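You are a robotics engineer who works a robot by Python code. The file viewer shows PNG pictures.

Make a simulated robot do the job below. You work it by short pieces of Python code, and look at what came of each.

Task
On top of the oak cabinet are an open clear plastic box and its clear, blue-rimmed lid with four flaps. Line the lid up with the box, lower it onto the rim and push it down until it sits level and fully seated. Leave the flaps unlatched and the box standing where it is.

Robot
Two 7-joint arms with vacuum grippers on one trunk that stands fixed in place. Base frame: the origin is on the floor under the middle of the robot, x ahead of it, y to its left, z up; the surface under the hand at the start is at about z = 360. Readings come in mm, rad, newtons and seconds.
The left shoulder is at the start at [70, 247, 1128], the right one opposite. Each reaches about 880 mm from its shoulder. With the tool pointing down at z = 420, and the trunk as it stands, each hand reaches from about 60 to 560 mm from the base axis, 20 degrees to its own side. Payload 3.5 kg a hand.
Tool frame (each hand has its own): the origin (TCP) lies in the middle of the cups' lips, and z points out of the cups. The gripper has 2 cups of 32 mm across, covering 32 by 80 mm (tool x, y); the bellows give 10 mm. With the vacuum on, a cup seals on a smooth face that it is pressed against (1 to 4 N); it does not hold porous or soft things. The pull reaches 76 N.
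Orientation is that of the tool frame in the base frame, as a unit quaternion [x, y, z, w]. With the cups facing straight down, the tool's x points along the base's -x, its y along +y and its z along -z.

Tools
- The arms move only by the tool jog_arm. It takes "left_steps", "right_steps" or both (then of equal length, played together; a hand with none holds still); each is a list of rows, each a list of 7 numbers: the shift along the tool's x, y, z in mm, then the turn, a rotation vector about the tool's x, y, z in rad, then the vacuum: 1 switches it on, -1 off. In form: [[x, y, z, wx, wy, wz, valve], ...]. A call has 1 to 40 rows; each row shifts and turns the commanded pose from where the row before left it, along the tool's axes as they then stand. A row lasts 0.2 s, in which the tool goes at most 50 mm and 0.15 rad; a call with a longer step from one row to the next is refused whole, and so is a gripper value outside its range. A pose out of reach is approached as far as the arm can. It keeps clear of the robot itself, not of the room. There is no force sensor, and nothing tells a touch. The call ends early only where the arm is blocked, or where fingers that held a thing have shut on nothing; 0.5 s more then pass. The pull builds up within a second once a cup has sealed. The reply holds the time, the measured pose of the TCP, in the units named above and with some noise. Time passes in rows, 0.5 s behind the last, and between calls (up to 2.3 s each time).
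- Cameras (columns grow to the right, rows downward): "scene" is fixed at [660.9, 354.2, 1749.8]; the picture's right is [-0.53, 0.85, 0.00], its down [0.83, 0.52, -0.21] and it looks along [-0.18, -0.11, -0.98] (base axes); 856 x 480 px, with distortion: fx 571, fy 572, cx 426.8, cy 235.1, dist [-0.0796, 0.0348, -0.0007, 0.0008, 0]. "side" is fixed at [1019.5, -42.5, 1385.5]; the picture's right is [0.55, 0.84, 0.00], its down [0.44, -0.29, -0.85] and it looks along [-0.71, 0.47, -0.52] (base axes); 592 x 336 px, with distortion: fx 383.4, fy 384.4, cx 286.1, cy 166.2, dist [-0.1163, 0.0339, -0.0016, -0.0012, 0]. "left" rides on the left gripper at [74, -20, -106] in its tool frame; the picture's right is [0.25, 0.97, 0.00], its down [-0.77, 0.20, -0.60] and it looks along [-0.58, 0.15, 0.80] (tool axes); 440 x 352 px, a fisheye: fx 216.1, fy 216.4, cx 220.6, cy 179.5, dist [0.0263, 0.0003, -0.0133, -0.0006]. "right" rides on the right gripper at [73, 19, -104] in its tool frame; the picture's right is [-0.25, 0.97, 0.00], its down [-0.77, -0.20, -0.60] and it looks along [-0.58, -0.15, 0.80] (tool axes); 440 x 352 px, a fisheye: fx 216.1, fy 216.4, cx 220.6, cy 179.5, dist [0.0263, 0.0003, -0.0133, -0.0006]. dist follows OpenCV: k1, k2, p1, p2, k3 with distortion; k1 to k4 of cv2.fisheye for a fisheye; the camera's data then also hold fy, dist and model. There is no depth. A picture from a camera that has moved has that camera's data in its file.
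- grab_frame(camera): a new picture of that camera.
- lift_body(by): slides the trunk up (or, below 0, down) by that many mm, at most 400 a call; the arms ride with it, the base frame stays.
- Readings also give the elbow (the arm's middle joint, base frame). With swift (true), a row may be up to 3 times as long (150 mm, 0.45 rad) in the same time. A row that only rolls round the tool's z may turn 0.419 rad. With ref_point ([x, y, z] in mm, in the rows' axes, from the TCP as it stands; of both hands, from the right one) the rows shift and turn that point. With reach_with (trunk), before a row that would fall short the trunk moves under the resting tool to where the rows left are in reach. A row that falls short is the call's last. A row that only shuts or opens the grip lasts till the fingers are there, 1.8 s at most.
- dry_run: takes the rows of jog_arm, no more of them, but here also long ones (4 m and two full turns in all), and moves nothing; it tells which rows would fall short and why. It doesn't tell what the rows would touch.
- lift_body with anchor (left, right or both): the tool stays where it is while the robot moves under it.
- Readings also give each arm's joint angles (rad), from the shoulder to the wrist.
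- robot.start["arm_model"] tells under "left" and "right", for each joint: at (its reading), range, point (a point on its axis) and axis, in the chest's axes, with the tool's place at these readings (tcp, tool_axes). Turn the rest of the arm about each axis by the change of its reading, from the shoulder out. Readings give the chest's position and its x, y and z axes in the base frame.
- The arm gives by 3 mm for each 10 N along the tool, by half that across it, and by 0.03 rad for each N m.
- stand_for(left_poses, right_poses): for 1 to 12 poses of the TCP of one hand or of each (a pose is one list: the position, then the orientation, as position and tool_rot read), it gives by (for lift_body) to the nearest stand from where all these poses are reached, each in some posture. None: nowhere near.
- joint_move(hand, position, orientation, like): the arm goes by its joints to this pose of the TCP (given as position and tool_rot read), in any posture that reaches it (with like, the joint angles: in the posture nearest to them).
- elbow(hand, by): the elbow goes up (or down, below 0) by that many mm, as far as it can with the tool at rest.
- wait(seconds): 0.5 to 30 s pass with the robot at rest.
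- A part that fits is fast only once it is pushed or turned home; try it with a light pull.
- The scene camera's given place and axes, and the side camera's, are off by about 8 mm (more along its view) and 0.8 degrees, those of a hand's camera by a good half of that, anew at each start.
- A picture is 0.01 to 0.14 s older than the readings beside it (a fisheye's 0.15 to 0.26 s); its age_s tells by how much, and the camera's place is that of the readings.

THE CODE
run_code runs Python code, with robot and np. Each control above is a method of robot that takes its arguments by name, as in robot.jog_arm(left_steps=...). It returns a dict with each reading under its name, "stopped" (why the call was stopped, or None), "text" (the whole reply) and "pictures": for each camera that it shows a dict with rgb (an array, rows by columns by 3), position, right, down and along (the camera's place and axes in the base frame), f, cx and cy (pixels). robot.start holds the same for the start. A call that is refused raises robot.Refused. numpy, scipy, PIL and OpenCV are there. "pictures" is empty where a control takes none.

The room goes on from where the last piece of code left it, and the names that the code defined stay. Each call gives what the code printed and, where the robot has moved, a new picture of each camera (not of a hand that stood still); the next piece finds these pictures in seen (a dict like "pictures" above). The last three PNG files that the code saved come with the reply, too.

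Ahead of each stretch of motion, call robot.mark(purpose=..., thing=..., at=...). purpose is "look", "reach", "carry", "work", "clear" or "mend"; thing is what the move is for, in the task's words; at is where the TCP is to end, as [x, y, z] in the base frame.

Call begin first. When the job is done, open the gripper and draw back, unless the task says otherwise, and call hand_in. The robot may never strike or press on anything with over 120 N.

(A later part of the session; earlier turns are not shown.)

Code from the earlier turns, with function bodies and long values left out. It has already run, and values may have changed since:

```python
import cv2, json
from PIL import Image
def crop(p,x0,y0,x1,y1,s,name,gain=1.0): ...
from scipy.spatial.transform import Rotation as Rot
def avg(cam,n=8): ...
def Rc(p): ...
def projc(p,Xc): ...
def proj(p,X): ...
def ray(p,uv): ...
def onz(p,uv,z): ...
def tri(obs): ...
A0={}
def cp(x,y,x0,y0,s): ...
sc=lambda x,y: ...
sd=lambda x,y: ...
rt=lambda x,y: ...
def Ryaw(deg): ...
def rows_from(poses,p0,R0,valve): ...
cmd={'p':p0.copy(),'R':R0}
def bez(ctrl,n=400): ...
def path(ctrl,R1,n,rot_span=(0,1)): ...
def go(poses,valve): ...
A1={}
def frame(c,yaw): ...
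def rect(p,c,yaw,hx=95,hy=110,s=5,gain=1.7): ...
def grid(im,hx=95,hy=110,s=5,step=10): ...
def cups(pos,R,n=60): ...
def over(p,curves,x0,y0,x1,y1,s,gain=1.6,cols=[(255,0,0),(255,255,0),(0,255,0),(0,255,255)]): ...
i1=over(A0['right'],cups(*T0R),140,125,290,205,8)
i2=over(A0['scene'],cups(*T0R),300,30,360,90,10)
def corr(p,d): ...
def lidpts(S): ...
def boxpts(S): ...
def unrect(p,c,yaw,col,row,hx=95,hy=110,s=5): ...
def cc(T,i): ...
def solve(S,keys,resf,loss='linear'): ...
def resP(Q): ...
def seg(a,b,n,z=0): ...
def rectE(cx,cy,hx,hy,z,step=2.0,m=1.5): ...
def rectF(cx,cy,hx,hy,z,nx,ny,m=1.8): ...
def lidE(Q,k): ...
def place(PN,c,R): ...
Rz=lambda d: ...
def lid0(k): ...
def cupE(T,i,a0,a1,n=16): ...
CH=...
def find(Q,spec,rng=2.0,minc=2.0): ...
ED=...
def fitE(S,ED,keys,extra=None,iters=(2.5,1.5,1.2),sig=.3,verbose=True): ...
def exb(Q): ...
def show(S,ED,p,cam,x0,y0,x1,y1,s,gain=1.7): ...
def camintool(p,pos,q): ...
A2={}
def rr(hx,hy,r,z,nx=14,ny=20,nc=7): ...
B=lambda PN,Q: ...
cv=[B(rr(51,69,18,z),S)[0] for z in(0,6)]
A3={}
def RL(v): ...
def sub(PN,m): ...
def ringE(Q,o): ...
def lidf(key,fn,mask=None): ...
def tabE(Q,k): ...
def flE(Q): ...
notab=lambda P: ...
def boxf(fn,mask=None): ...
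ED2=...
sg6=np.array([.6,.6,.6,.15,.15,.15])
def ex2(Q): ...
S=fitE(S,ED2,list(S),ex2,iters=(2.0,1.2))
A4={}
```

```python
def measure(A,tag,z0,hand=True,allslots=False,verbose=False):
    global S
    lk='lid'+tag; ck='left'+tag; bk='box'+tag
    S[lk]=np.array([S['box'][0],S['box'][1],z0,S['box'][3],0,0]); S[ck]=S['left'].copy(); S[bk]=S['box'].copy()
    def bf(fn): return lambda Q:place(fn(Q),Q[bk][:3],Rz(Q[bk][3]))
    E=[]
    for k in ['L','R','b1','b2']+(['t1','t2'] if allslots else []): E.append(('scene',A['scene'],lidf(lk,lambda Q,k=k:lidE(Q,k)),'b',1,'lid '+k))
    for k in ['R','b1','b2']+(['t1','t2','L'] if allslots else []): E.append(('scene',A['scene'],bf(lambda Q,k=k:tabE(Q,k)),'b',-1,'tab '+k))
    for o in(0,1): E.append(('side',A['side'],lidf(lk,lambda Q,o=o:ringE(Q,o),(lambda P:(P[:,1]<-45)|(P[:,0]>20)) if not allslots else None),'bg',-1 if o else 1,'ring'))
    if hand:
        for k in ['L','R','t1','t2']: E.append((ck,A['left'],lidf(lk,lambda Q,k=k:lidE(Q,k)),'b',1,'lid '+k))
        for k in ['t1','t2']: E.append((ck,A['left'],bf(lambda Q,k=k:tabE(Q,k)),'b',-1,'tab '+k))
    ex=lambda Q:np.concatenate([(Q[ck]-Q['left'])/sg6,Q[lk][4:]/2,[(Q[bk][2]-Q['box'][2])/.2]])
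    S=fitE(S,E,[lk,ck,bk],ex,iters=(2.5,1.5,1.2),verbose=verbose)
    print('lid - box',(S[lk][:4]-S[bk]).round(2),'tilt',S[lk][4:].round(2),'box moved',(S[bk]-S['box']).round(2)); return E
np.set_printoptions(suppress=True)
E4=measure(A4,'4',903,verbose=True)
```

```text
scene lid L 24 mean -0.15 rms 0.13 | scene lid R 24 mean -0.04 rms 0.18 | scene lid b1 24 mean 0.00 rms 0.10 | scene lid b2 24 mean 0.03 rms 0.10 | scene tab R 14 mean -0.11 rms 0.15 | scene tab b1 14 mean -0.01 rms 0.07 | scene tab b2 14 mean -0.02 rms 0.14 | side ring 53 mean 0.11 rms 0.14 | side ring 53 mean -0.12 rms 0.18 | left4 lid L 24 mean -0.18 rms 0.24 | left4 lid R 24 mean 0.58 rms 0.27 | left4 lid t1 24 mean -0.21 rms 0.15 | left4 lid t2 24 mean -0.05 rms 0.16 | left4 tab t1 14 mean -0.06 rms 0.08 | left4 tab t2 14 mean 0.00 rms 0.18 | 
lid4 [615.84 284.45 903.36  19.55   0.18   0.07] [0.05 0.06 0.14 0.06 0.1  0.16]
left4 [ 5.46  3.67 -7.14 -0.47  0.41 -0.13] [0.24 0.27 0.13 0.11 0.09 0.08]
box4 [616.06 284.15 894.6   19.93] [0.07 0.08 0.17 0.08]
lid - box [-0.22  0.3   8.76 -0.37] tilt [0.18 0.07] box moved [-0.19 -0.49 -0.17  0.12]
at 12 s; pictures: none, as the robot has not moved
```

```python
robot.mark(purpose='work',thing='lid',at=[616.4,284.0,899])
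r=go(path([[616.4,284.0,897]],Ryaw(19.6),3),1)
A5={}
for c in ['scene','side','left']: A5[c],_=avg(c,10)
z=r['left_position'][2]
r=go(path([[616.4,284.0,max(z-14,886)]],Ryaw(19.6),5),1)
A6={}
for c in ['scene','side','left']: A6[c],_=avg(c,10)
E5=measure(A5,'5',z); E6=measure(A6,'6',r['left_position'][2])
crop(A6['left'],60,0,370,250,4,'a.png',1.8)
crop(A6['side'],255,180,375,300,9,'b.png',1.6)
crop(A6['scene'],325,245,470,370,8,'c.png',1.8)
```

```text
time: 12.4
left_position: [617.0, 282.8, 902.9]
left_tool_rot: [-0.168, 0.986, 0.001, 0.0]
left_joint angles: [2.19, -0.091, -0.295, 1.473, -0.386, -0.71, 0.496]
left_elbow: [377.0, 223.1, 1311.6]
right_position: [448.5, 83.9, 1187.0]
right_tool_rot: [-0.001, 1.0, 0.0, 0.001]
right_joint angles: [2.618, -0.243, 1.066, 1.264, 1.154, -1.192, -0.077]
right_elbow: [252.4, -134.1, 1413.0]
left joints allow a turn about the tool's z of: [0.873, -3.491]
trunk travel left (down, up): [-623.0, 217.0]
chest position: [-1.5, -1.5, 1128.0]
chest axes: [[1.0, 0.0, 0.0015], [0.0, 1.0, 0.0007], [-0.0015, -0.0007, 1.0]]
cmd [616.4 284.  897. ] [-0.1702  0.9854  0.      0.    ] stopped None
time: 13.7
left_position: [616.3, 282.9, 902.2]
left_tool_rot: [-0.168, 0.986, 0.001, 0.001]
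left_joint angles: [2.183, -0.091, -0.293, 1.47, -0.384, -0.705, 0.494]
left_elbow: [379.5, 224.4, 1310.6]
right_position: [447.8, 84.1, 1187.7]
right_tool_rot: [-0.001, 1.0, 0.001, 0.001]
right_joint angles: [2.618, -0.243, 1.066, 1.264, 1.154, -1.192, -0.077]
right_elbow: [255.0, -131.4, 1415.0]
left joints allow a turn about the tool's z of: [1.047, -3.491]
trunk travel left (down, up): [-623.0, 217.0]
chest position: [-2.3, -0.9, 1128.4]
chest axes: [[1.0, 0.0001, 0.0026], [-0.0001, 1.0, 0.0012], [-0.0026, -0.0012, 1.0]]
cmd [616.4 284.  888.9] [-0.1702  0.9854  0.      0.    ] stopped None
lid5 [616.11 284.09 903.17  19.58   0.01   0.05] [0.05 0.06 0.14 0.06 0.11 0.16]
left5 [ 5.14  2.62 -7.7  -0.42  0.25 -0.14] [0.24 0.28 0.13 0.11 0.09 0.09]
box5 [615.83 284.11 894.72  19.81] [0.07 0.08 0.18 0.08]
lid - box [ 0.28 -0.02  8.45 -0.22] tilt [0.01 0.05] box moved [-0.42 -0.53 -0.05  0.  ]
lid6 [616.06 284.03 903.2   19.61   0.11  -0.04] [0.06 0.06 0.14 0.06 0.1  0.16]
left6 [ 6.24  3.46 -7.53 -0.52  0.37 -0.17] [0.23 0.27 0.13 0.11 0.09 0.09]
box6 [615.8  284.03 894.72  19.82] [0.07 0.08 0.18 0.08]
lid - box [ 0.26  0.    8.48 -0.21] tilt [ 0.11 -0.04] box moved [-0.45 -0.61 -0.05  0.01]
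at 14 s; pictures: scene, side, a.png, b.png, c.png
```

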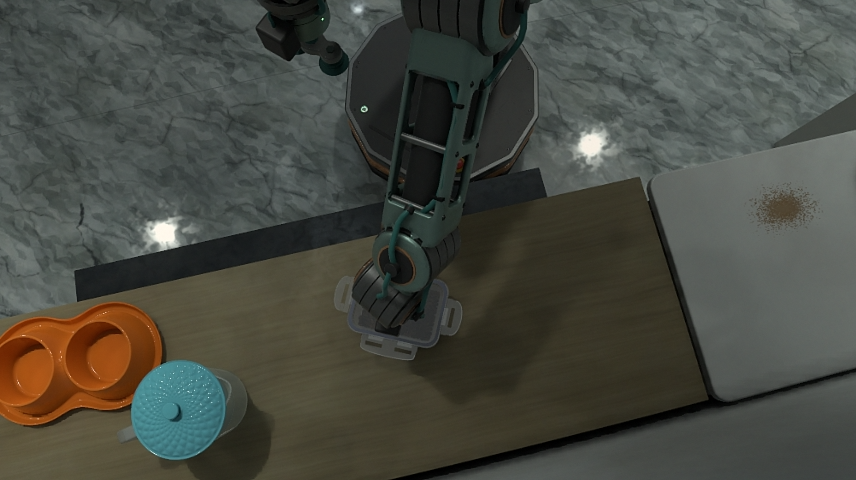

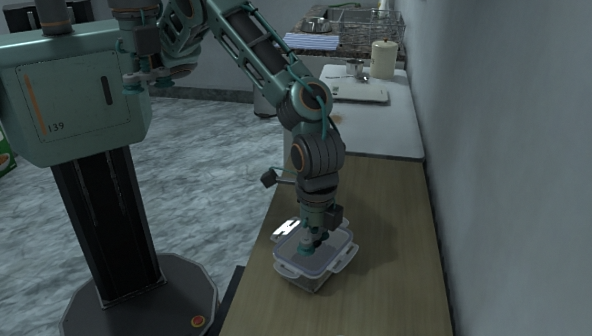

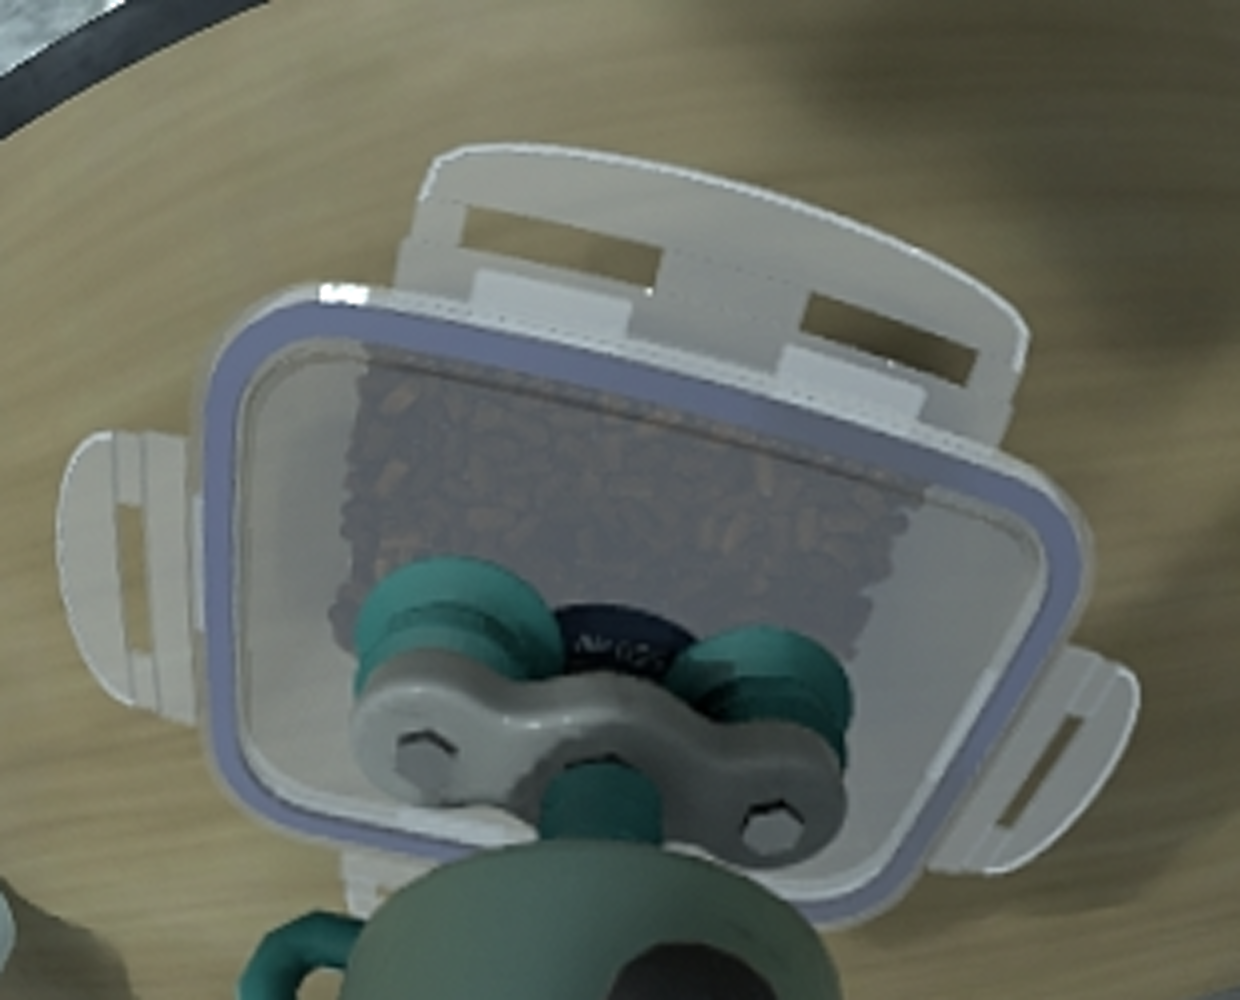

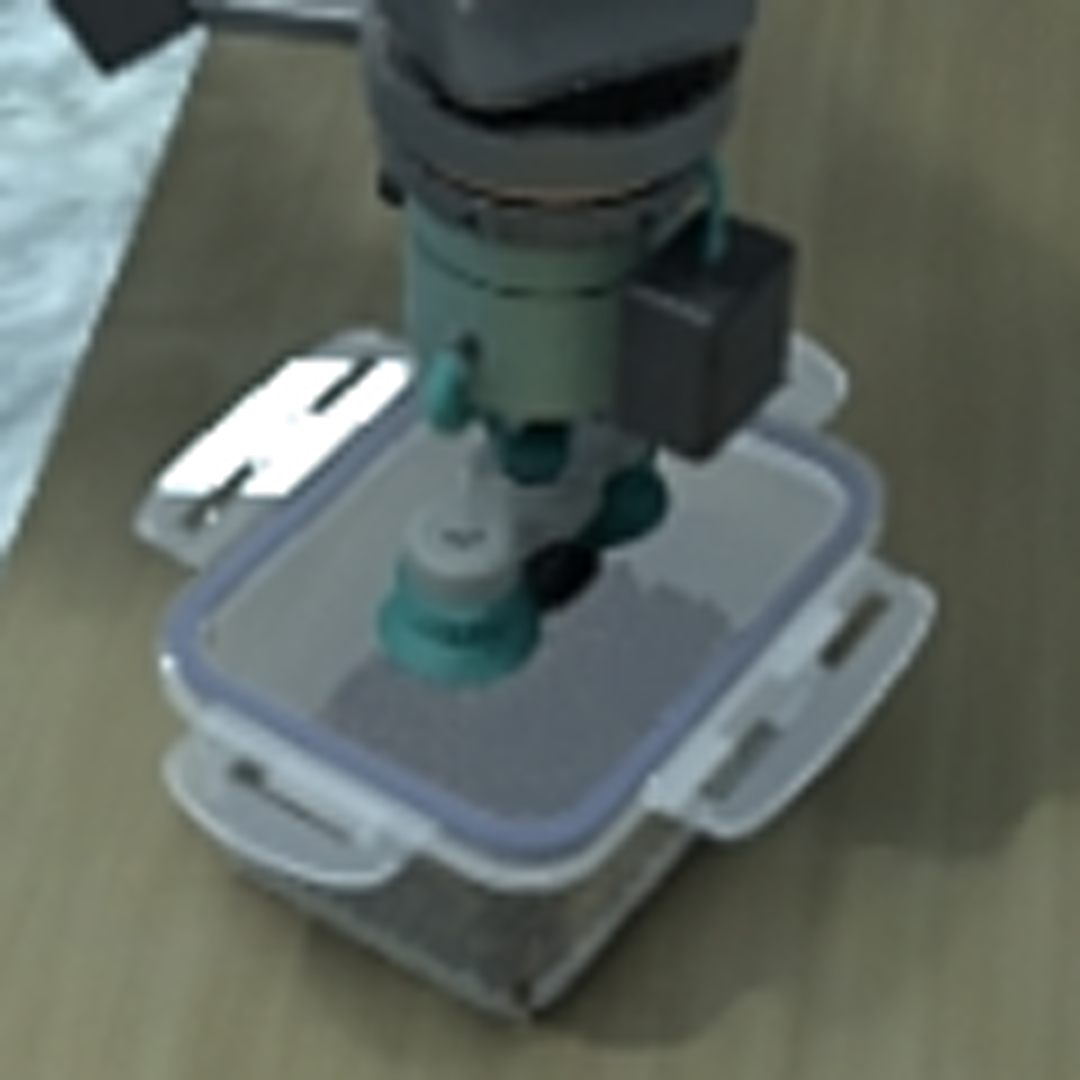

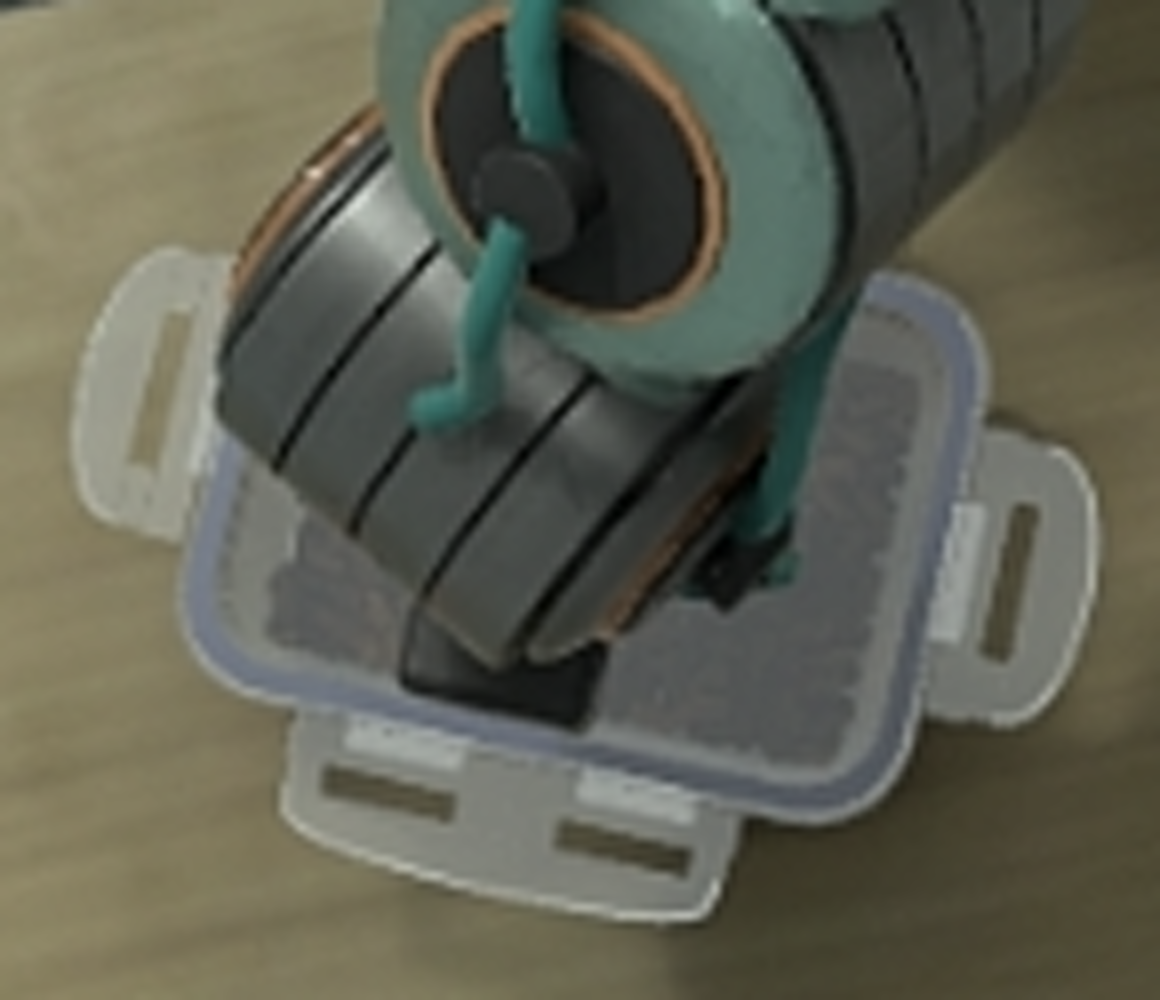

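```python
# brightness along the box wall (wall half sizes ~47.3 x 65.3) against height, in the first pictures
import matplotlib; matplotlib.use('Agg')
cv=[B(rr(47.4,65.4,16,z),S)[0] for z in(4,8)]
Image.fromarray(over(corr(A0['side'],S['side']),cv,268,210,358,300,13)).save('a.png')
i1=over(corr(A1['left'],S['left1']),cv,90,0,200,40,11)
i2=over(corr(A3['left'],S['left3']),cv,115,50,225,120,11)
Image.fromarray(np.vstack([i1,i2])).save('b.png')
Image.fromarray(over(corr(A3['left'],S['left3']),cv,115,50,325,220,6)).save('c.png')
```

```text
Traceback (most recent call last):
  File "code18", line 3, in <module>
    import matplotlib; matplotlib.use('Agg')
    ^^^^^^^^^^^^^^^^^
ModuleNotFoundError: No module named 'matplotlib'
at 14 s; pictures: none, as the robot has not moved
```

```python
cv=[B(rr(47.4,65.4,16,z),S)[0] for z in(4,8)]
Image.fromarray(over(corr(A0['side'],S['side']),cv,268,210,358,300,13)).save('a.png')
i1=over(corr(A1['left'],S['left1']),cv,90,0,200,40,11)
i2=over(corr(A3['left'],S['left3']),cv,115,50,225,120,11)
Image.fromarray(np.vstack([i1,i2])).save('b.png')
Image.fromarray(over(corr(A3['left'],S['left3']),cv,115,50,325,220,6)).save('c.png')
```

```text
at 14 s; pictures: a.png, b.png, c.png
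```

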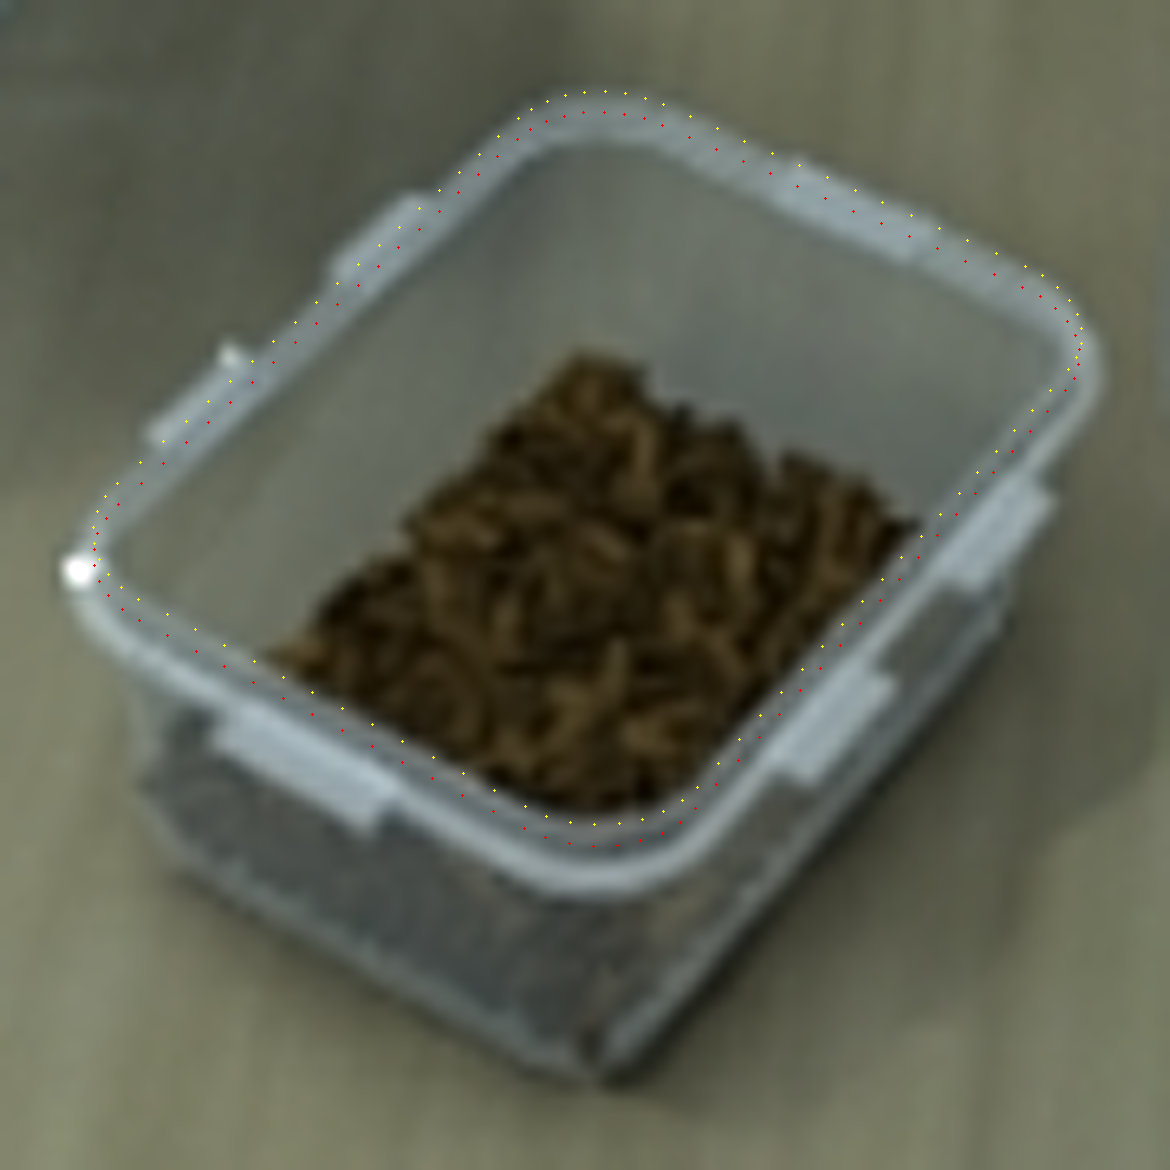

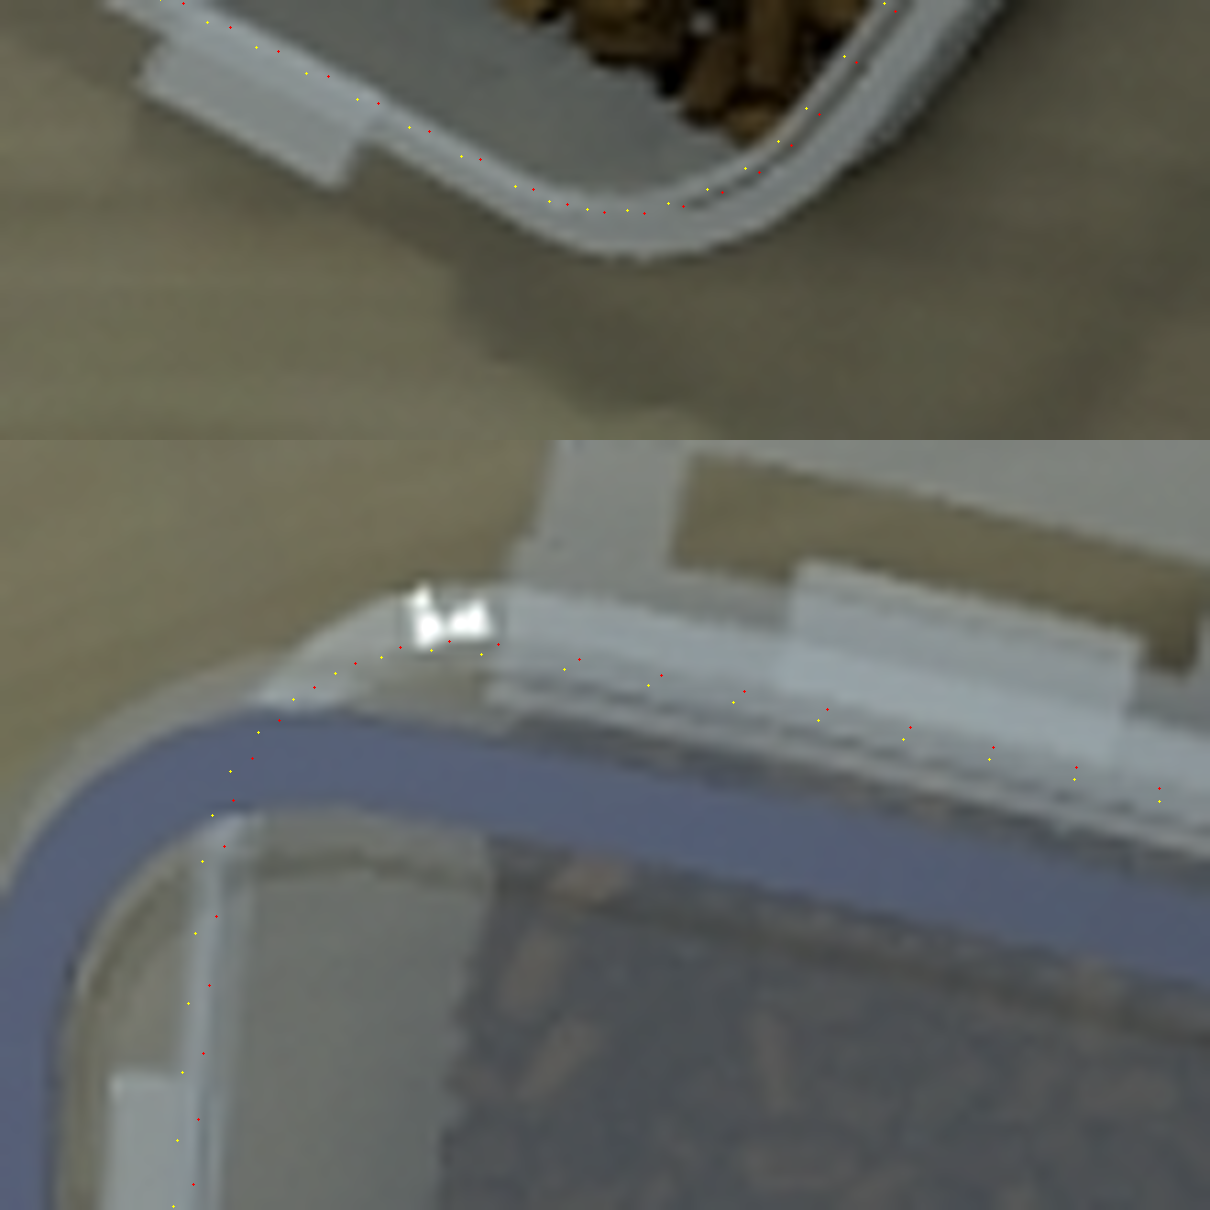

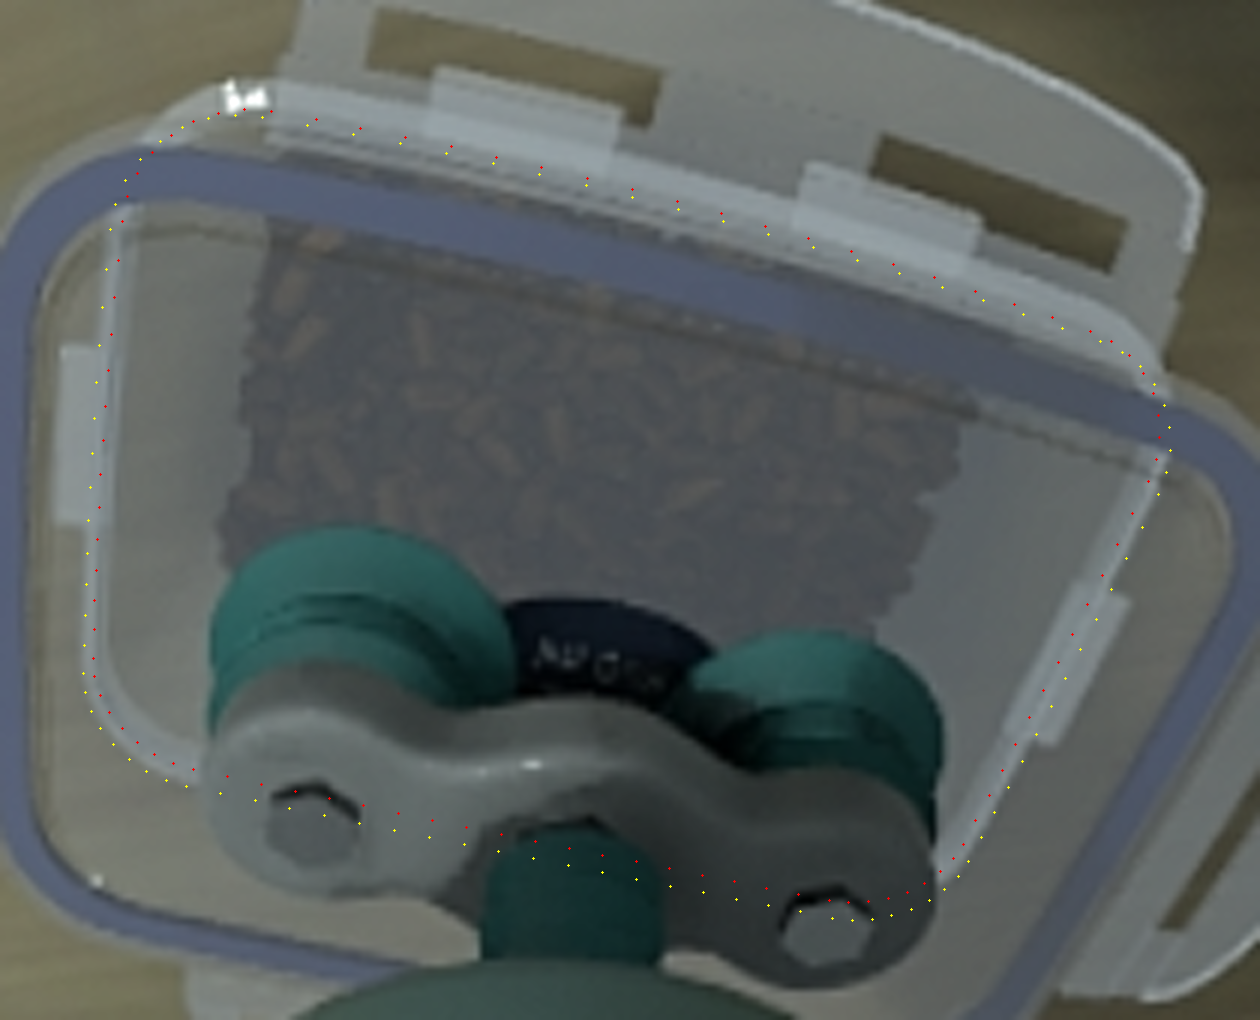

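```python
robot.mark(purpose='work',thing='lid',at=[616.4,284.0,907.5])
r=go(path([[616.4,284.0,907.5]],Ryaw(19.6),6),1)
A7={}
for c in ['scene','side','left']: A7[c],_=avg(c,10)
def pair(As,cam,x0,y0,x1,y1,s,gain=1.7):
    return np.hstack([cv2.resize(np.clip(A[cam]['rgb'][y0:y1,x0:x1]*gain,0,255).astype(np.uint8),None,fx=s,fy=s,interpolation=cv2.INTER_CUBIC) for A in As])
Image.fromarray(pair([A4,A7],'left',70,30,230,200,5)).save('a.png')
Image.fromarray(pair([A6,A7],'side',265,210,365,300,8)).save('b.png')
d=np.clip(128+4*(A7['left']['rgb']-A4['left']['rgb']),0,255); crop(d,0,0,440,352,3,'c.png')
```

```text
time: 15.1
left_position: [616.6, 282.7, 907.8]
left_tool_rot: [-0.167, 0.986, 0.001, -0.002]
left_joint angles: [2.204, -0.093, -0.293, 1.48, -0.384, -0.719, 0.494]
left_elbow: [373.5, 224.1, 1312.9]
right_position: [450.8, 86.1, 1186.3]
right_tool_rot: [-0.001, 1.0, 0.0, 0.0]
right_joint angles: [2.62, -0.244, 1.065, 1.262, 1.154, -1.196, -0.079]
right_elbow: [255.0, -131.4, 1415.0]
left joints allow a turn about the tool's z of: [0.873, -3.491]
trunk travel left (down, up): [-623.0, 217.0]
chest position: [-0.7, 0.3, 1128.1]
chest axes: [[1.0, 0.0001, -0.0001], [-0.0001, 1.0, 0.0001], [0.0001, -0.0001, 1.0]]
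cmd [616.4 284.  907.5] [-0.1702  0.9854  0.      0.    ] stopped None
at 15 s; pictures: scene, left, side, a.png, b.png, c.png
```

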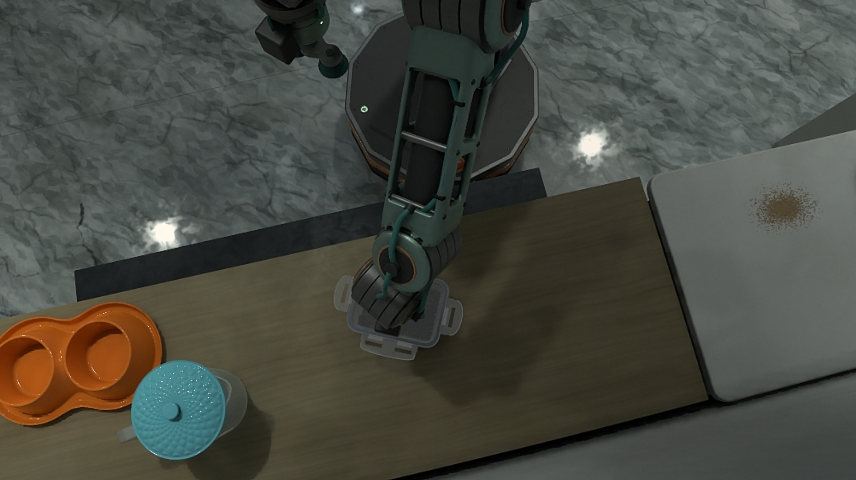

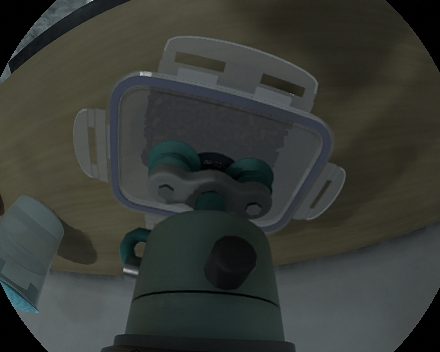

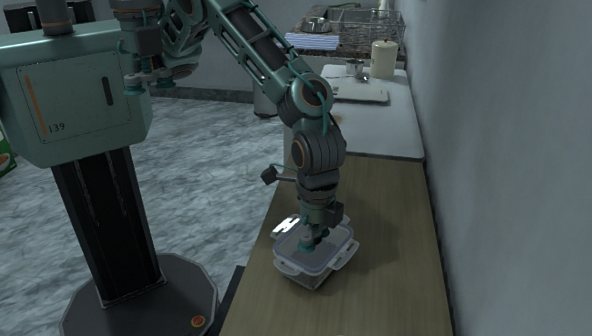

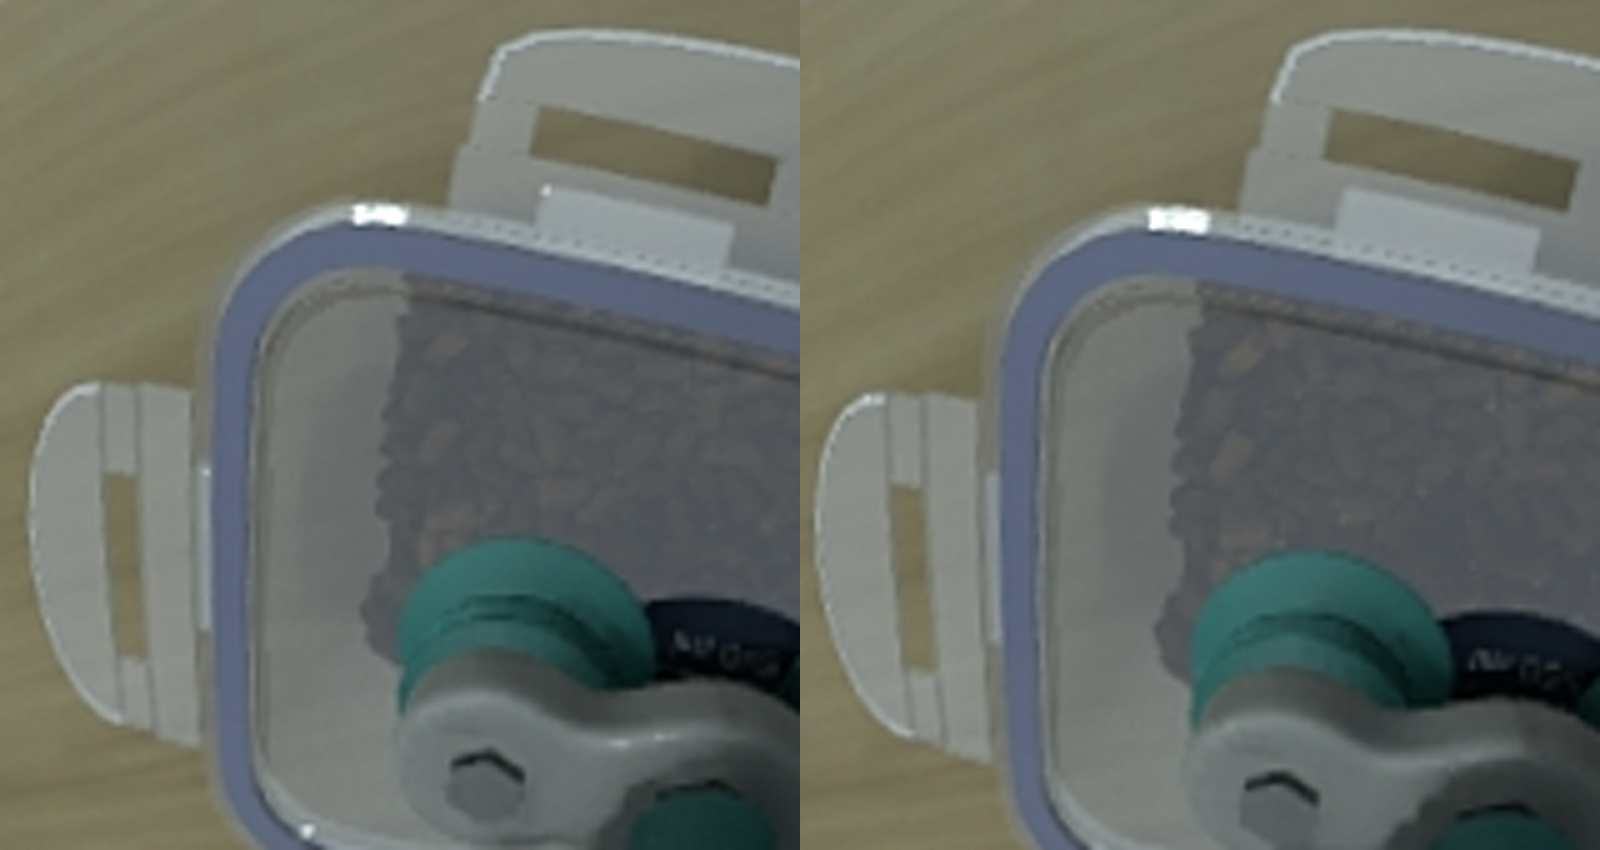

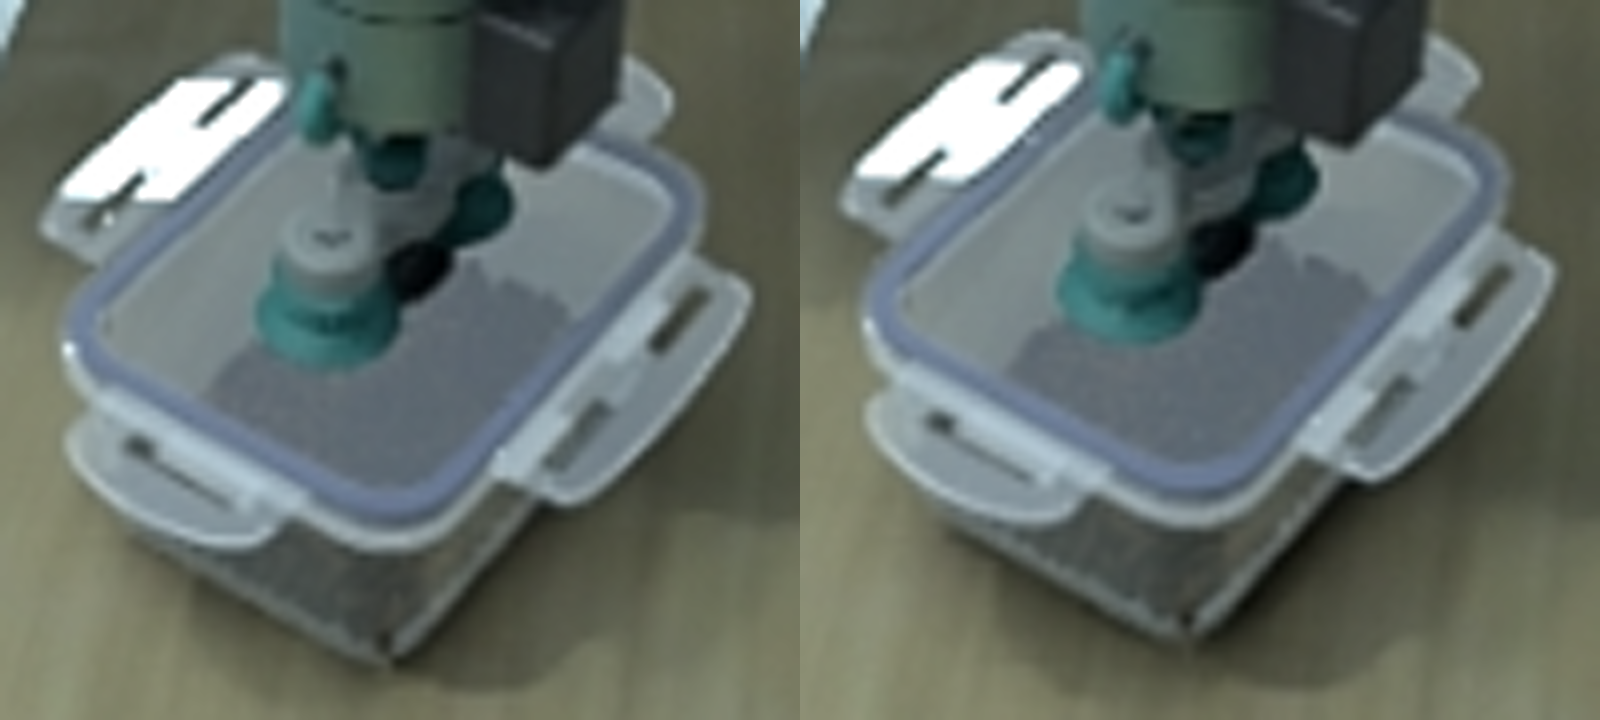

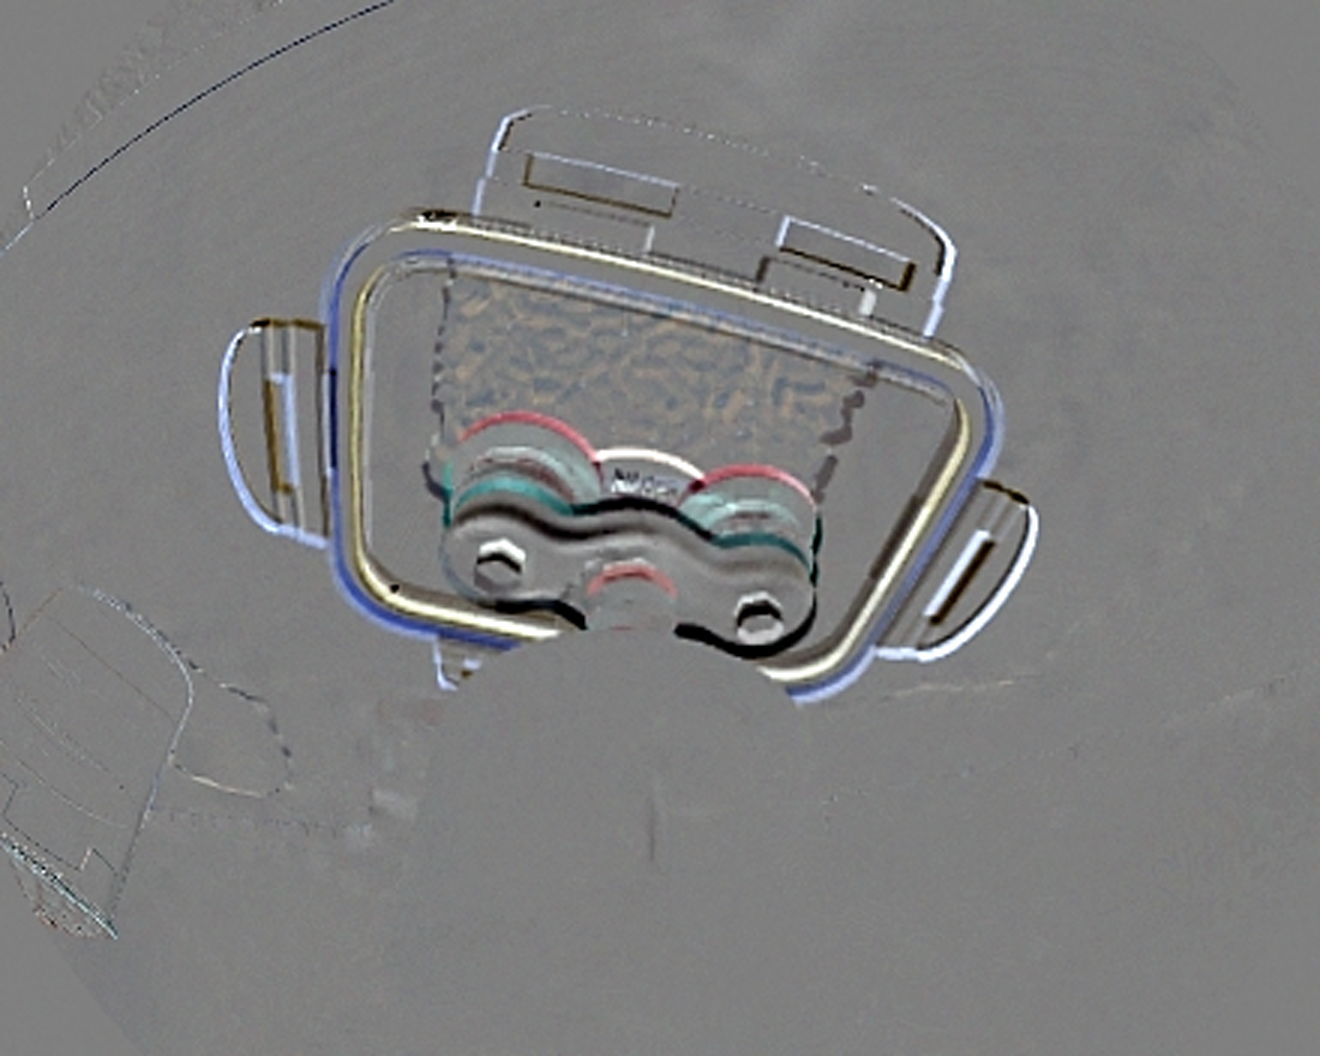

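```python
robot.mark(purpose='work',thing='lid',at=[616.4,284.0,900])
r=go(path([[616.4,284.0,897]],Ryaw(19.6),5),1)
robot.mark(purpose='clear',thing='lid',at=[520,320,1050])
hold=[(cmd['p'].copy(),cmd['R'])]*4
r=go(hold+path([[616.4,284.0,960],[616.4,284.0,1000],[520,320,1050]],Ryaw(19.6),11),-1)
A8={}
for c in ['scene','side','left','right']: A8[c],_=avg(c,10)
E8=measure(A8,'8',903.2,hand=False,allslots=True,verbose=True)
crop(A8['side'],255,195,375,305,9,'a.png',1.6)
crop(A8['scene'],325,245,470,370,8,'b.png',1.8)
crop(A8['right'],275,90,375,185,10,'c.png',1.8)
```

```text
time: 16.4
left_position: [616.7, 282.3, 900.3]
left_tool_rot: [-0.167, 0.986, 0.001, -0.001]
left_joint angles: [2.187, -0.089, -0.291, 1.473, -0.38, -0.707, 0.492]
left_elbow: [376.2, 226.4, 1310.1]
right_position: [450.0, 84.2, 1187.3]
right_tool_rot: [-0.001, 1.0, 0.0, 0.001]
right_joint angles: [2.618, -0.243, 1.066, 1.264, 1.154, -1.194, -0.077]
right_elbow: [255.0, -131.4, 1415.0]
left joints allow a turn about the tool's z of: [0.873, -3.491]
trunk travel left (down, up): [-623.0, 217.0]
chest position: [-1.2, -0.0, 1127.6]
chest axes: [[1.0, 0.0, 0.001], [0.0, 1.0, 0.0004], [-0.001, -0.0004, 1.0]]
cmd [616.4 284.  897. ] [-0.1702  0.9854  0.      0.    ] stopped None
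time: 20.2
left_position: [520.6, 319.0, 1050.6]
left_tool_rot: [-0.169, 0.986, 0.0, 0.001]
left_joint angles: [2.628, -0.134, -0.428, 1.82, -0.475, -0.829, 0.38]
left_elbow: [268.4, 214.8, 1421.6]
right_position: [449.1, 85.5, 1186.5]
right_tool_rot: [-0.001, 1.0, 0.0, 0.0]
right_joint angles: [2.62, -0.243, 1.065, 1.262, 1.154, -1.196, -0.079]
right_elbow: [255.0, -131.4, 1415.0]
left joints allow a turn about the tool's z of: [1.745, -2.967]
trunk travel left (down, up): [-623.0, 217.0]
chest position: [-0.2, -0.1, 1127.2]
chest axes: [[1.0, 0.0, -0.0001], [0.0, 1.0, -0.0002], [0.0001, 0.0002, 1.0]]
cmd [ 520.  320. 1050.] [-0.1702  0.9854  0.      0.    ] stopped None
scene lid L 24 mean -0.16 rms 0.13 | scene lid R 24 mean -0.02 rms 0.15 | scene lid b1 24 mean 0.00 rms 0.12 | scene lid b2 24 mean 0.03 rms 0.11 | scene lid t1 24 mean -0.16 rms 0.12 | scene lid t2 24 mean -0.08 rms 0.11 | scene tab R 14 mean -0.05 rms 0.16 | scene tab b1 14 mean 0.04 rms 0.11 | scene tab b2 14 mean 0.00 rms 0.10 | scene tab t1 14 mean -0.01 rms 0.21 | scene tab t2 14 mean -0.11 rms 0.13 | scene tab L 14 mean -0.03 rms 0.11 | side ring 95 mean 0.29 rms 0.25 | side ring 96 mean -0.22 rms 0.22 | 
lid8 [616.33 284.51 902.84  19.65  -0.13  -0.14] [0.05 0.05 0.11 0.06 0.11 0.12]
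left8 [ 5.87  3.75 -6.86 -0.36  0.29 -0.19] [0.6  0.6  0.6  0.15 0.15 0.15]
box8 [616.35 284.52 894.84  19.9 ] [0.07 0.08 0.19 0.08]
lid - box [-0.02 -0.    8.   -0.25] tilt [-0.13 -0.14] box moved [ 0.1  -0.13  0.06  0.1 ]
at 20 s; pictures: scene, left, side, a.png, b.png, c.png
```

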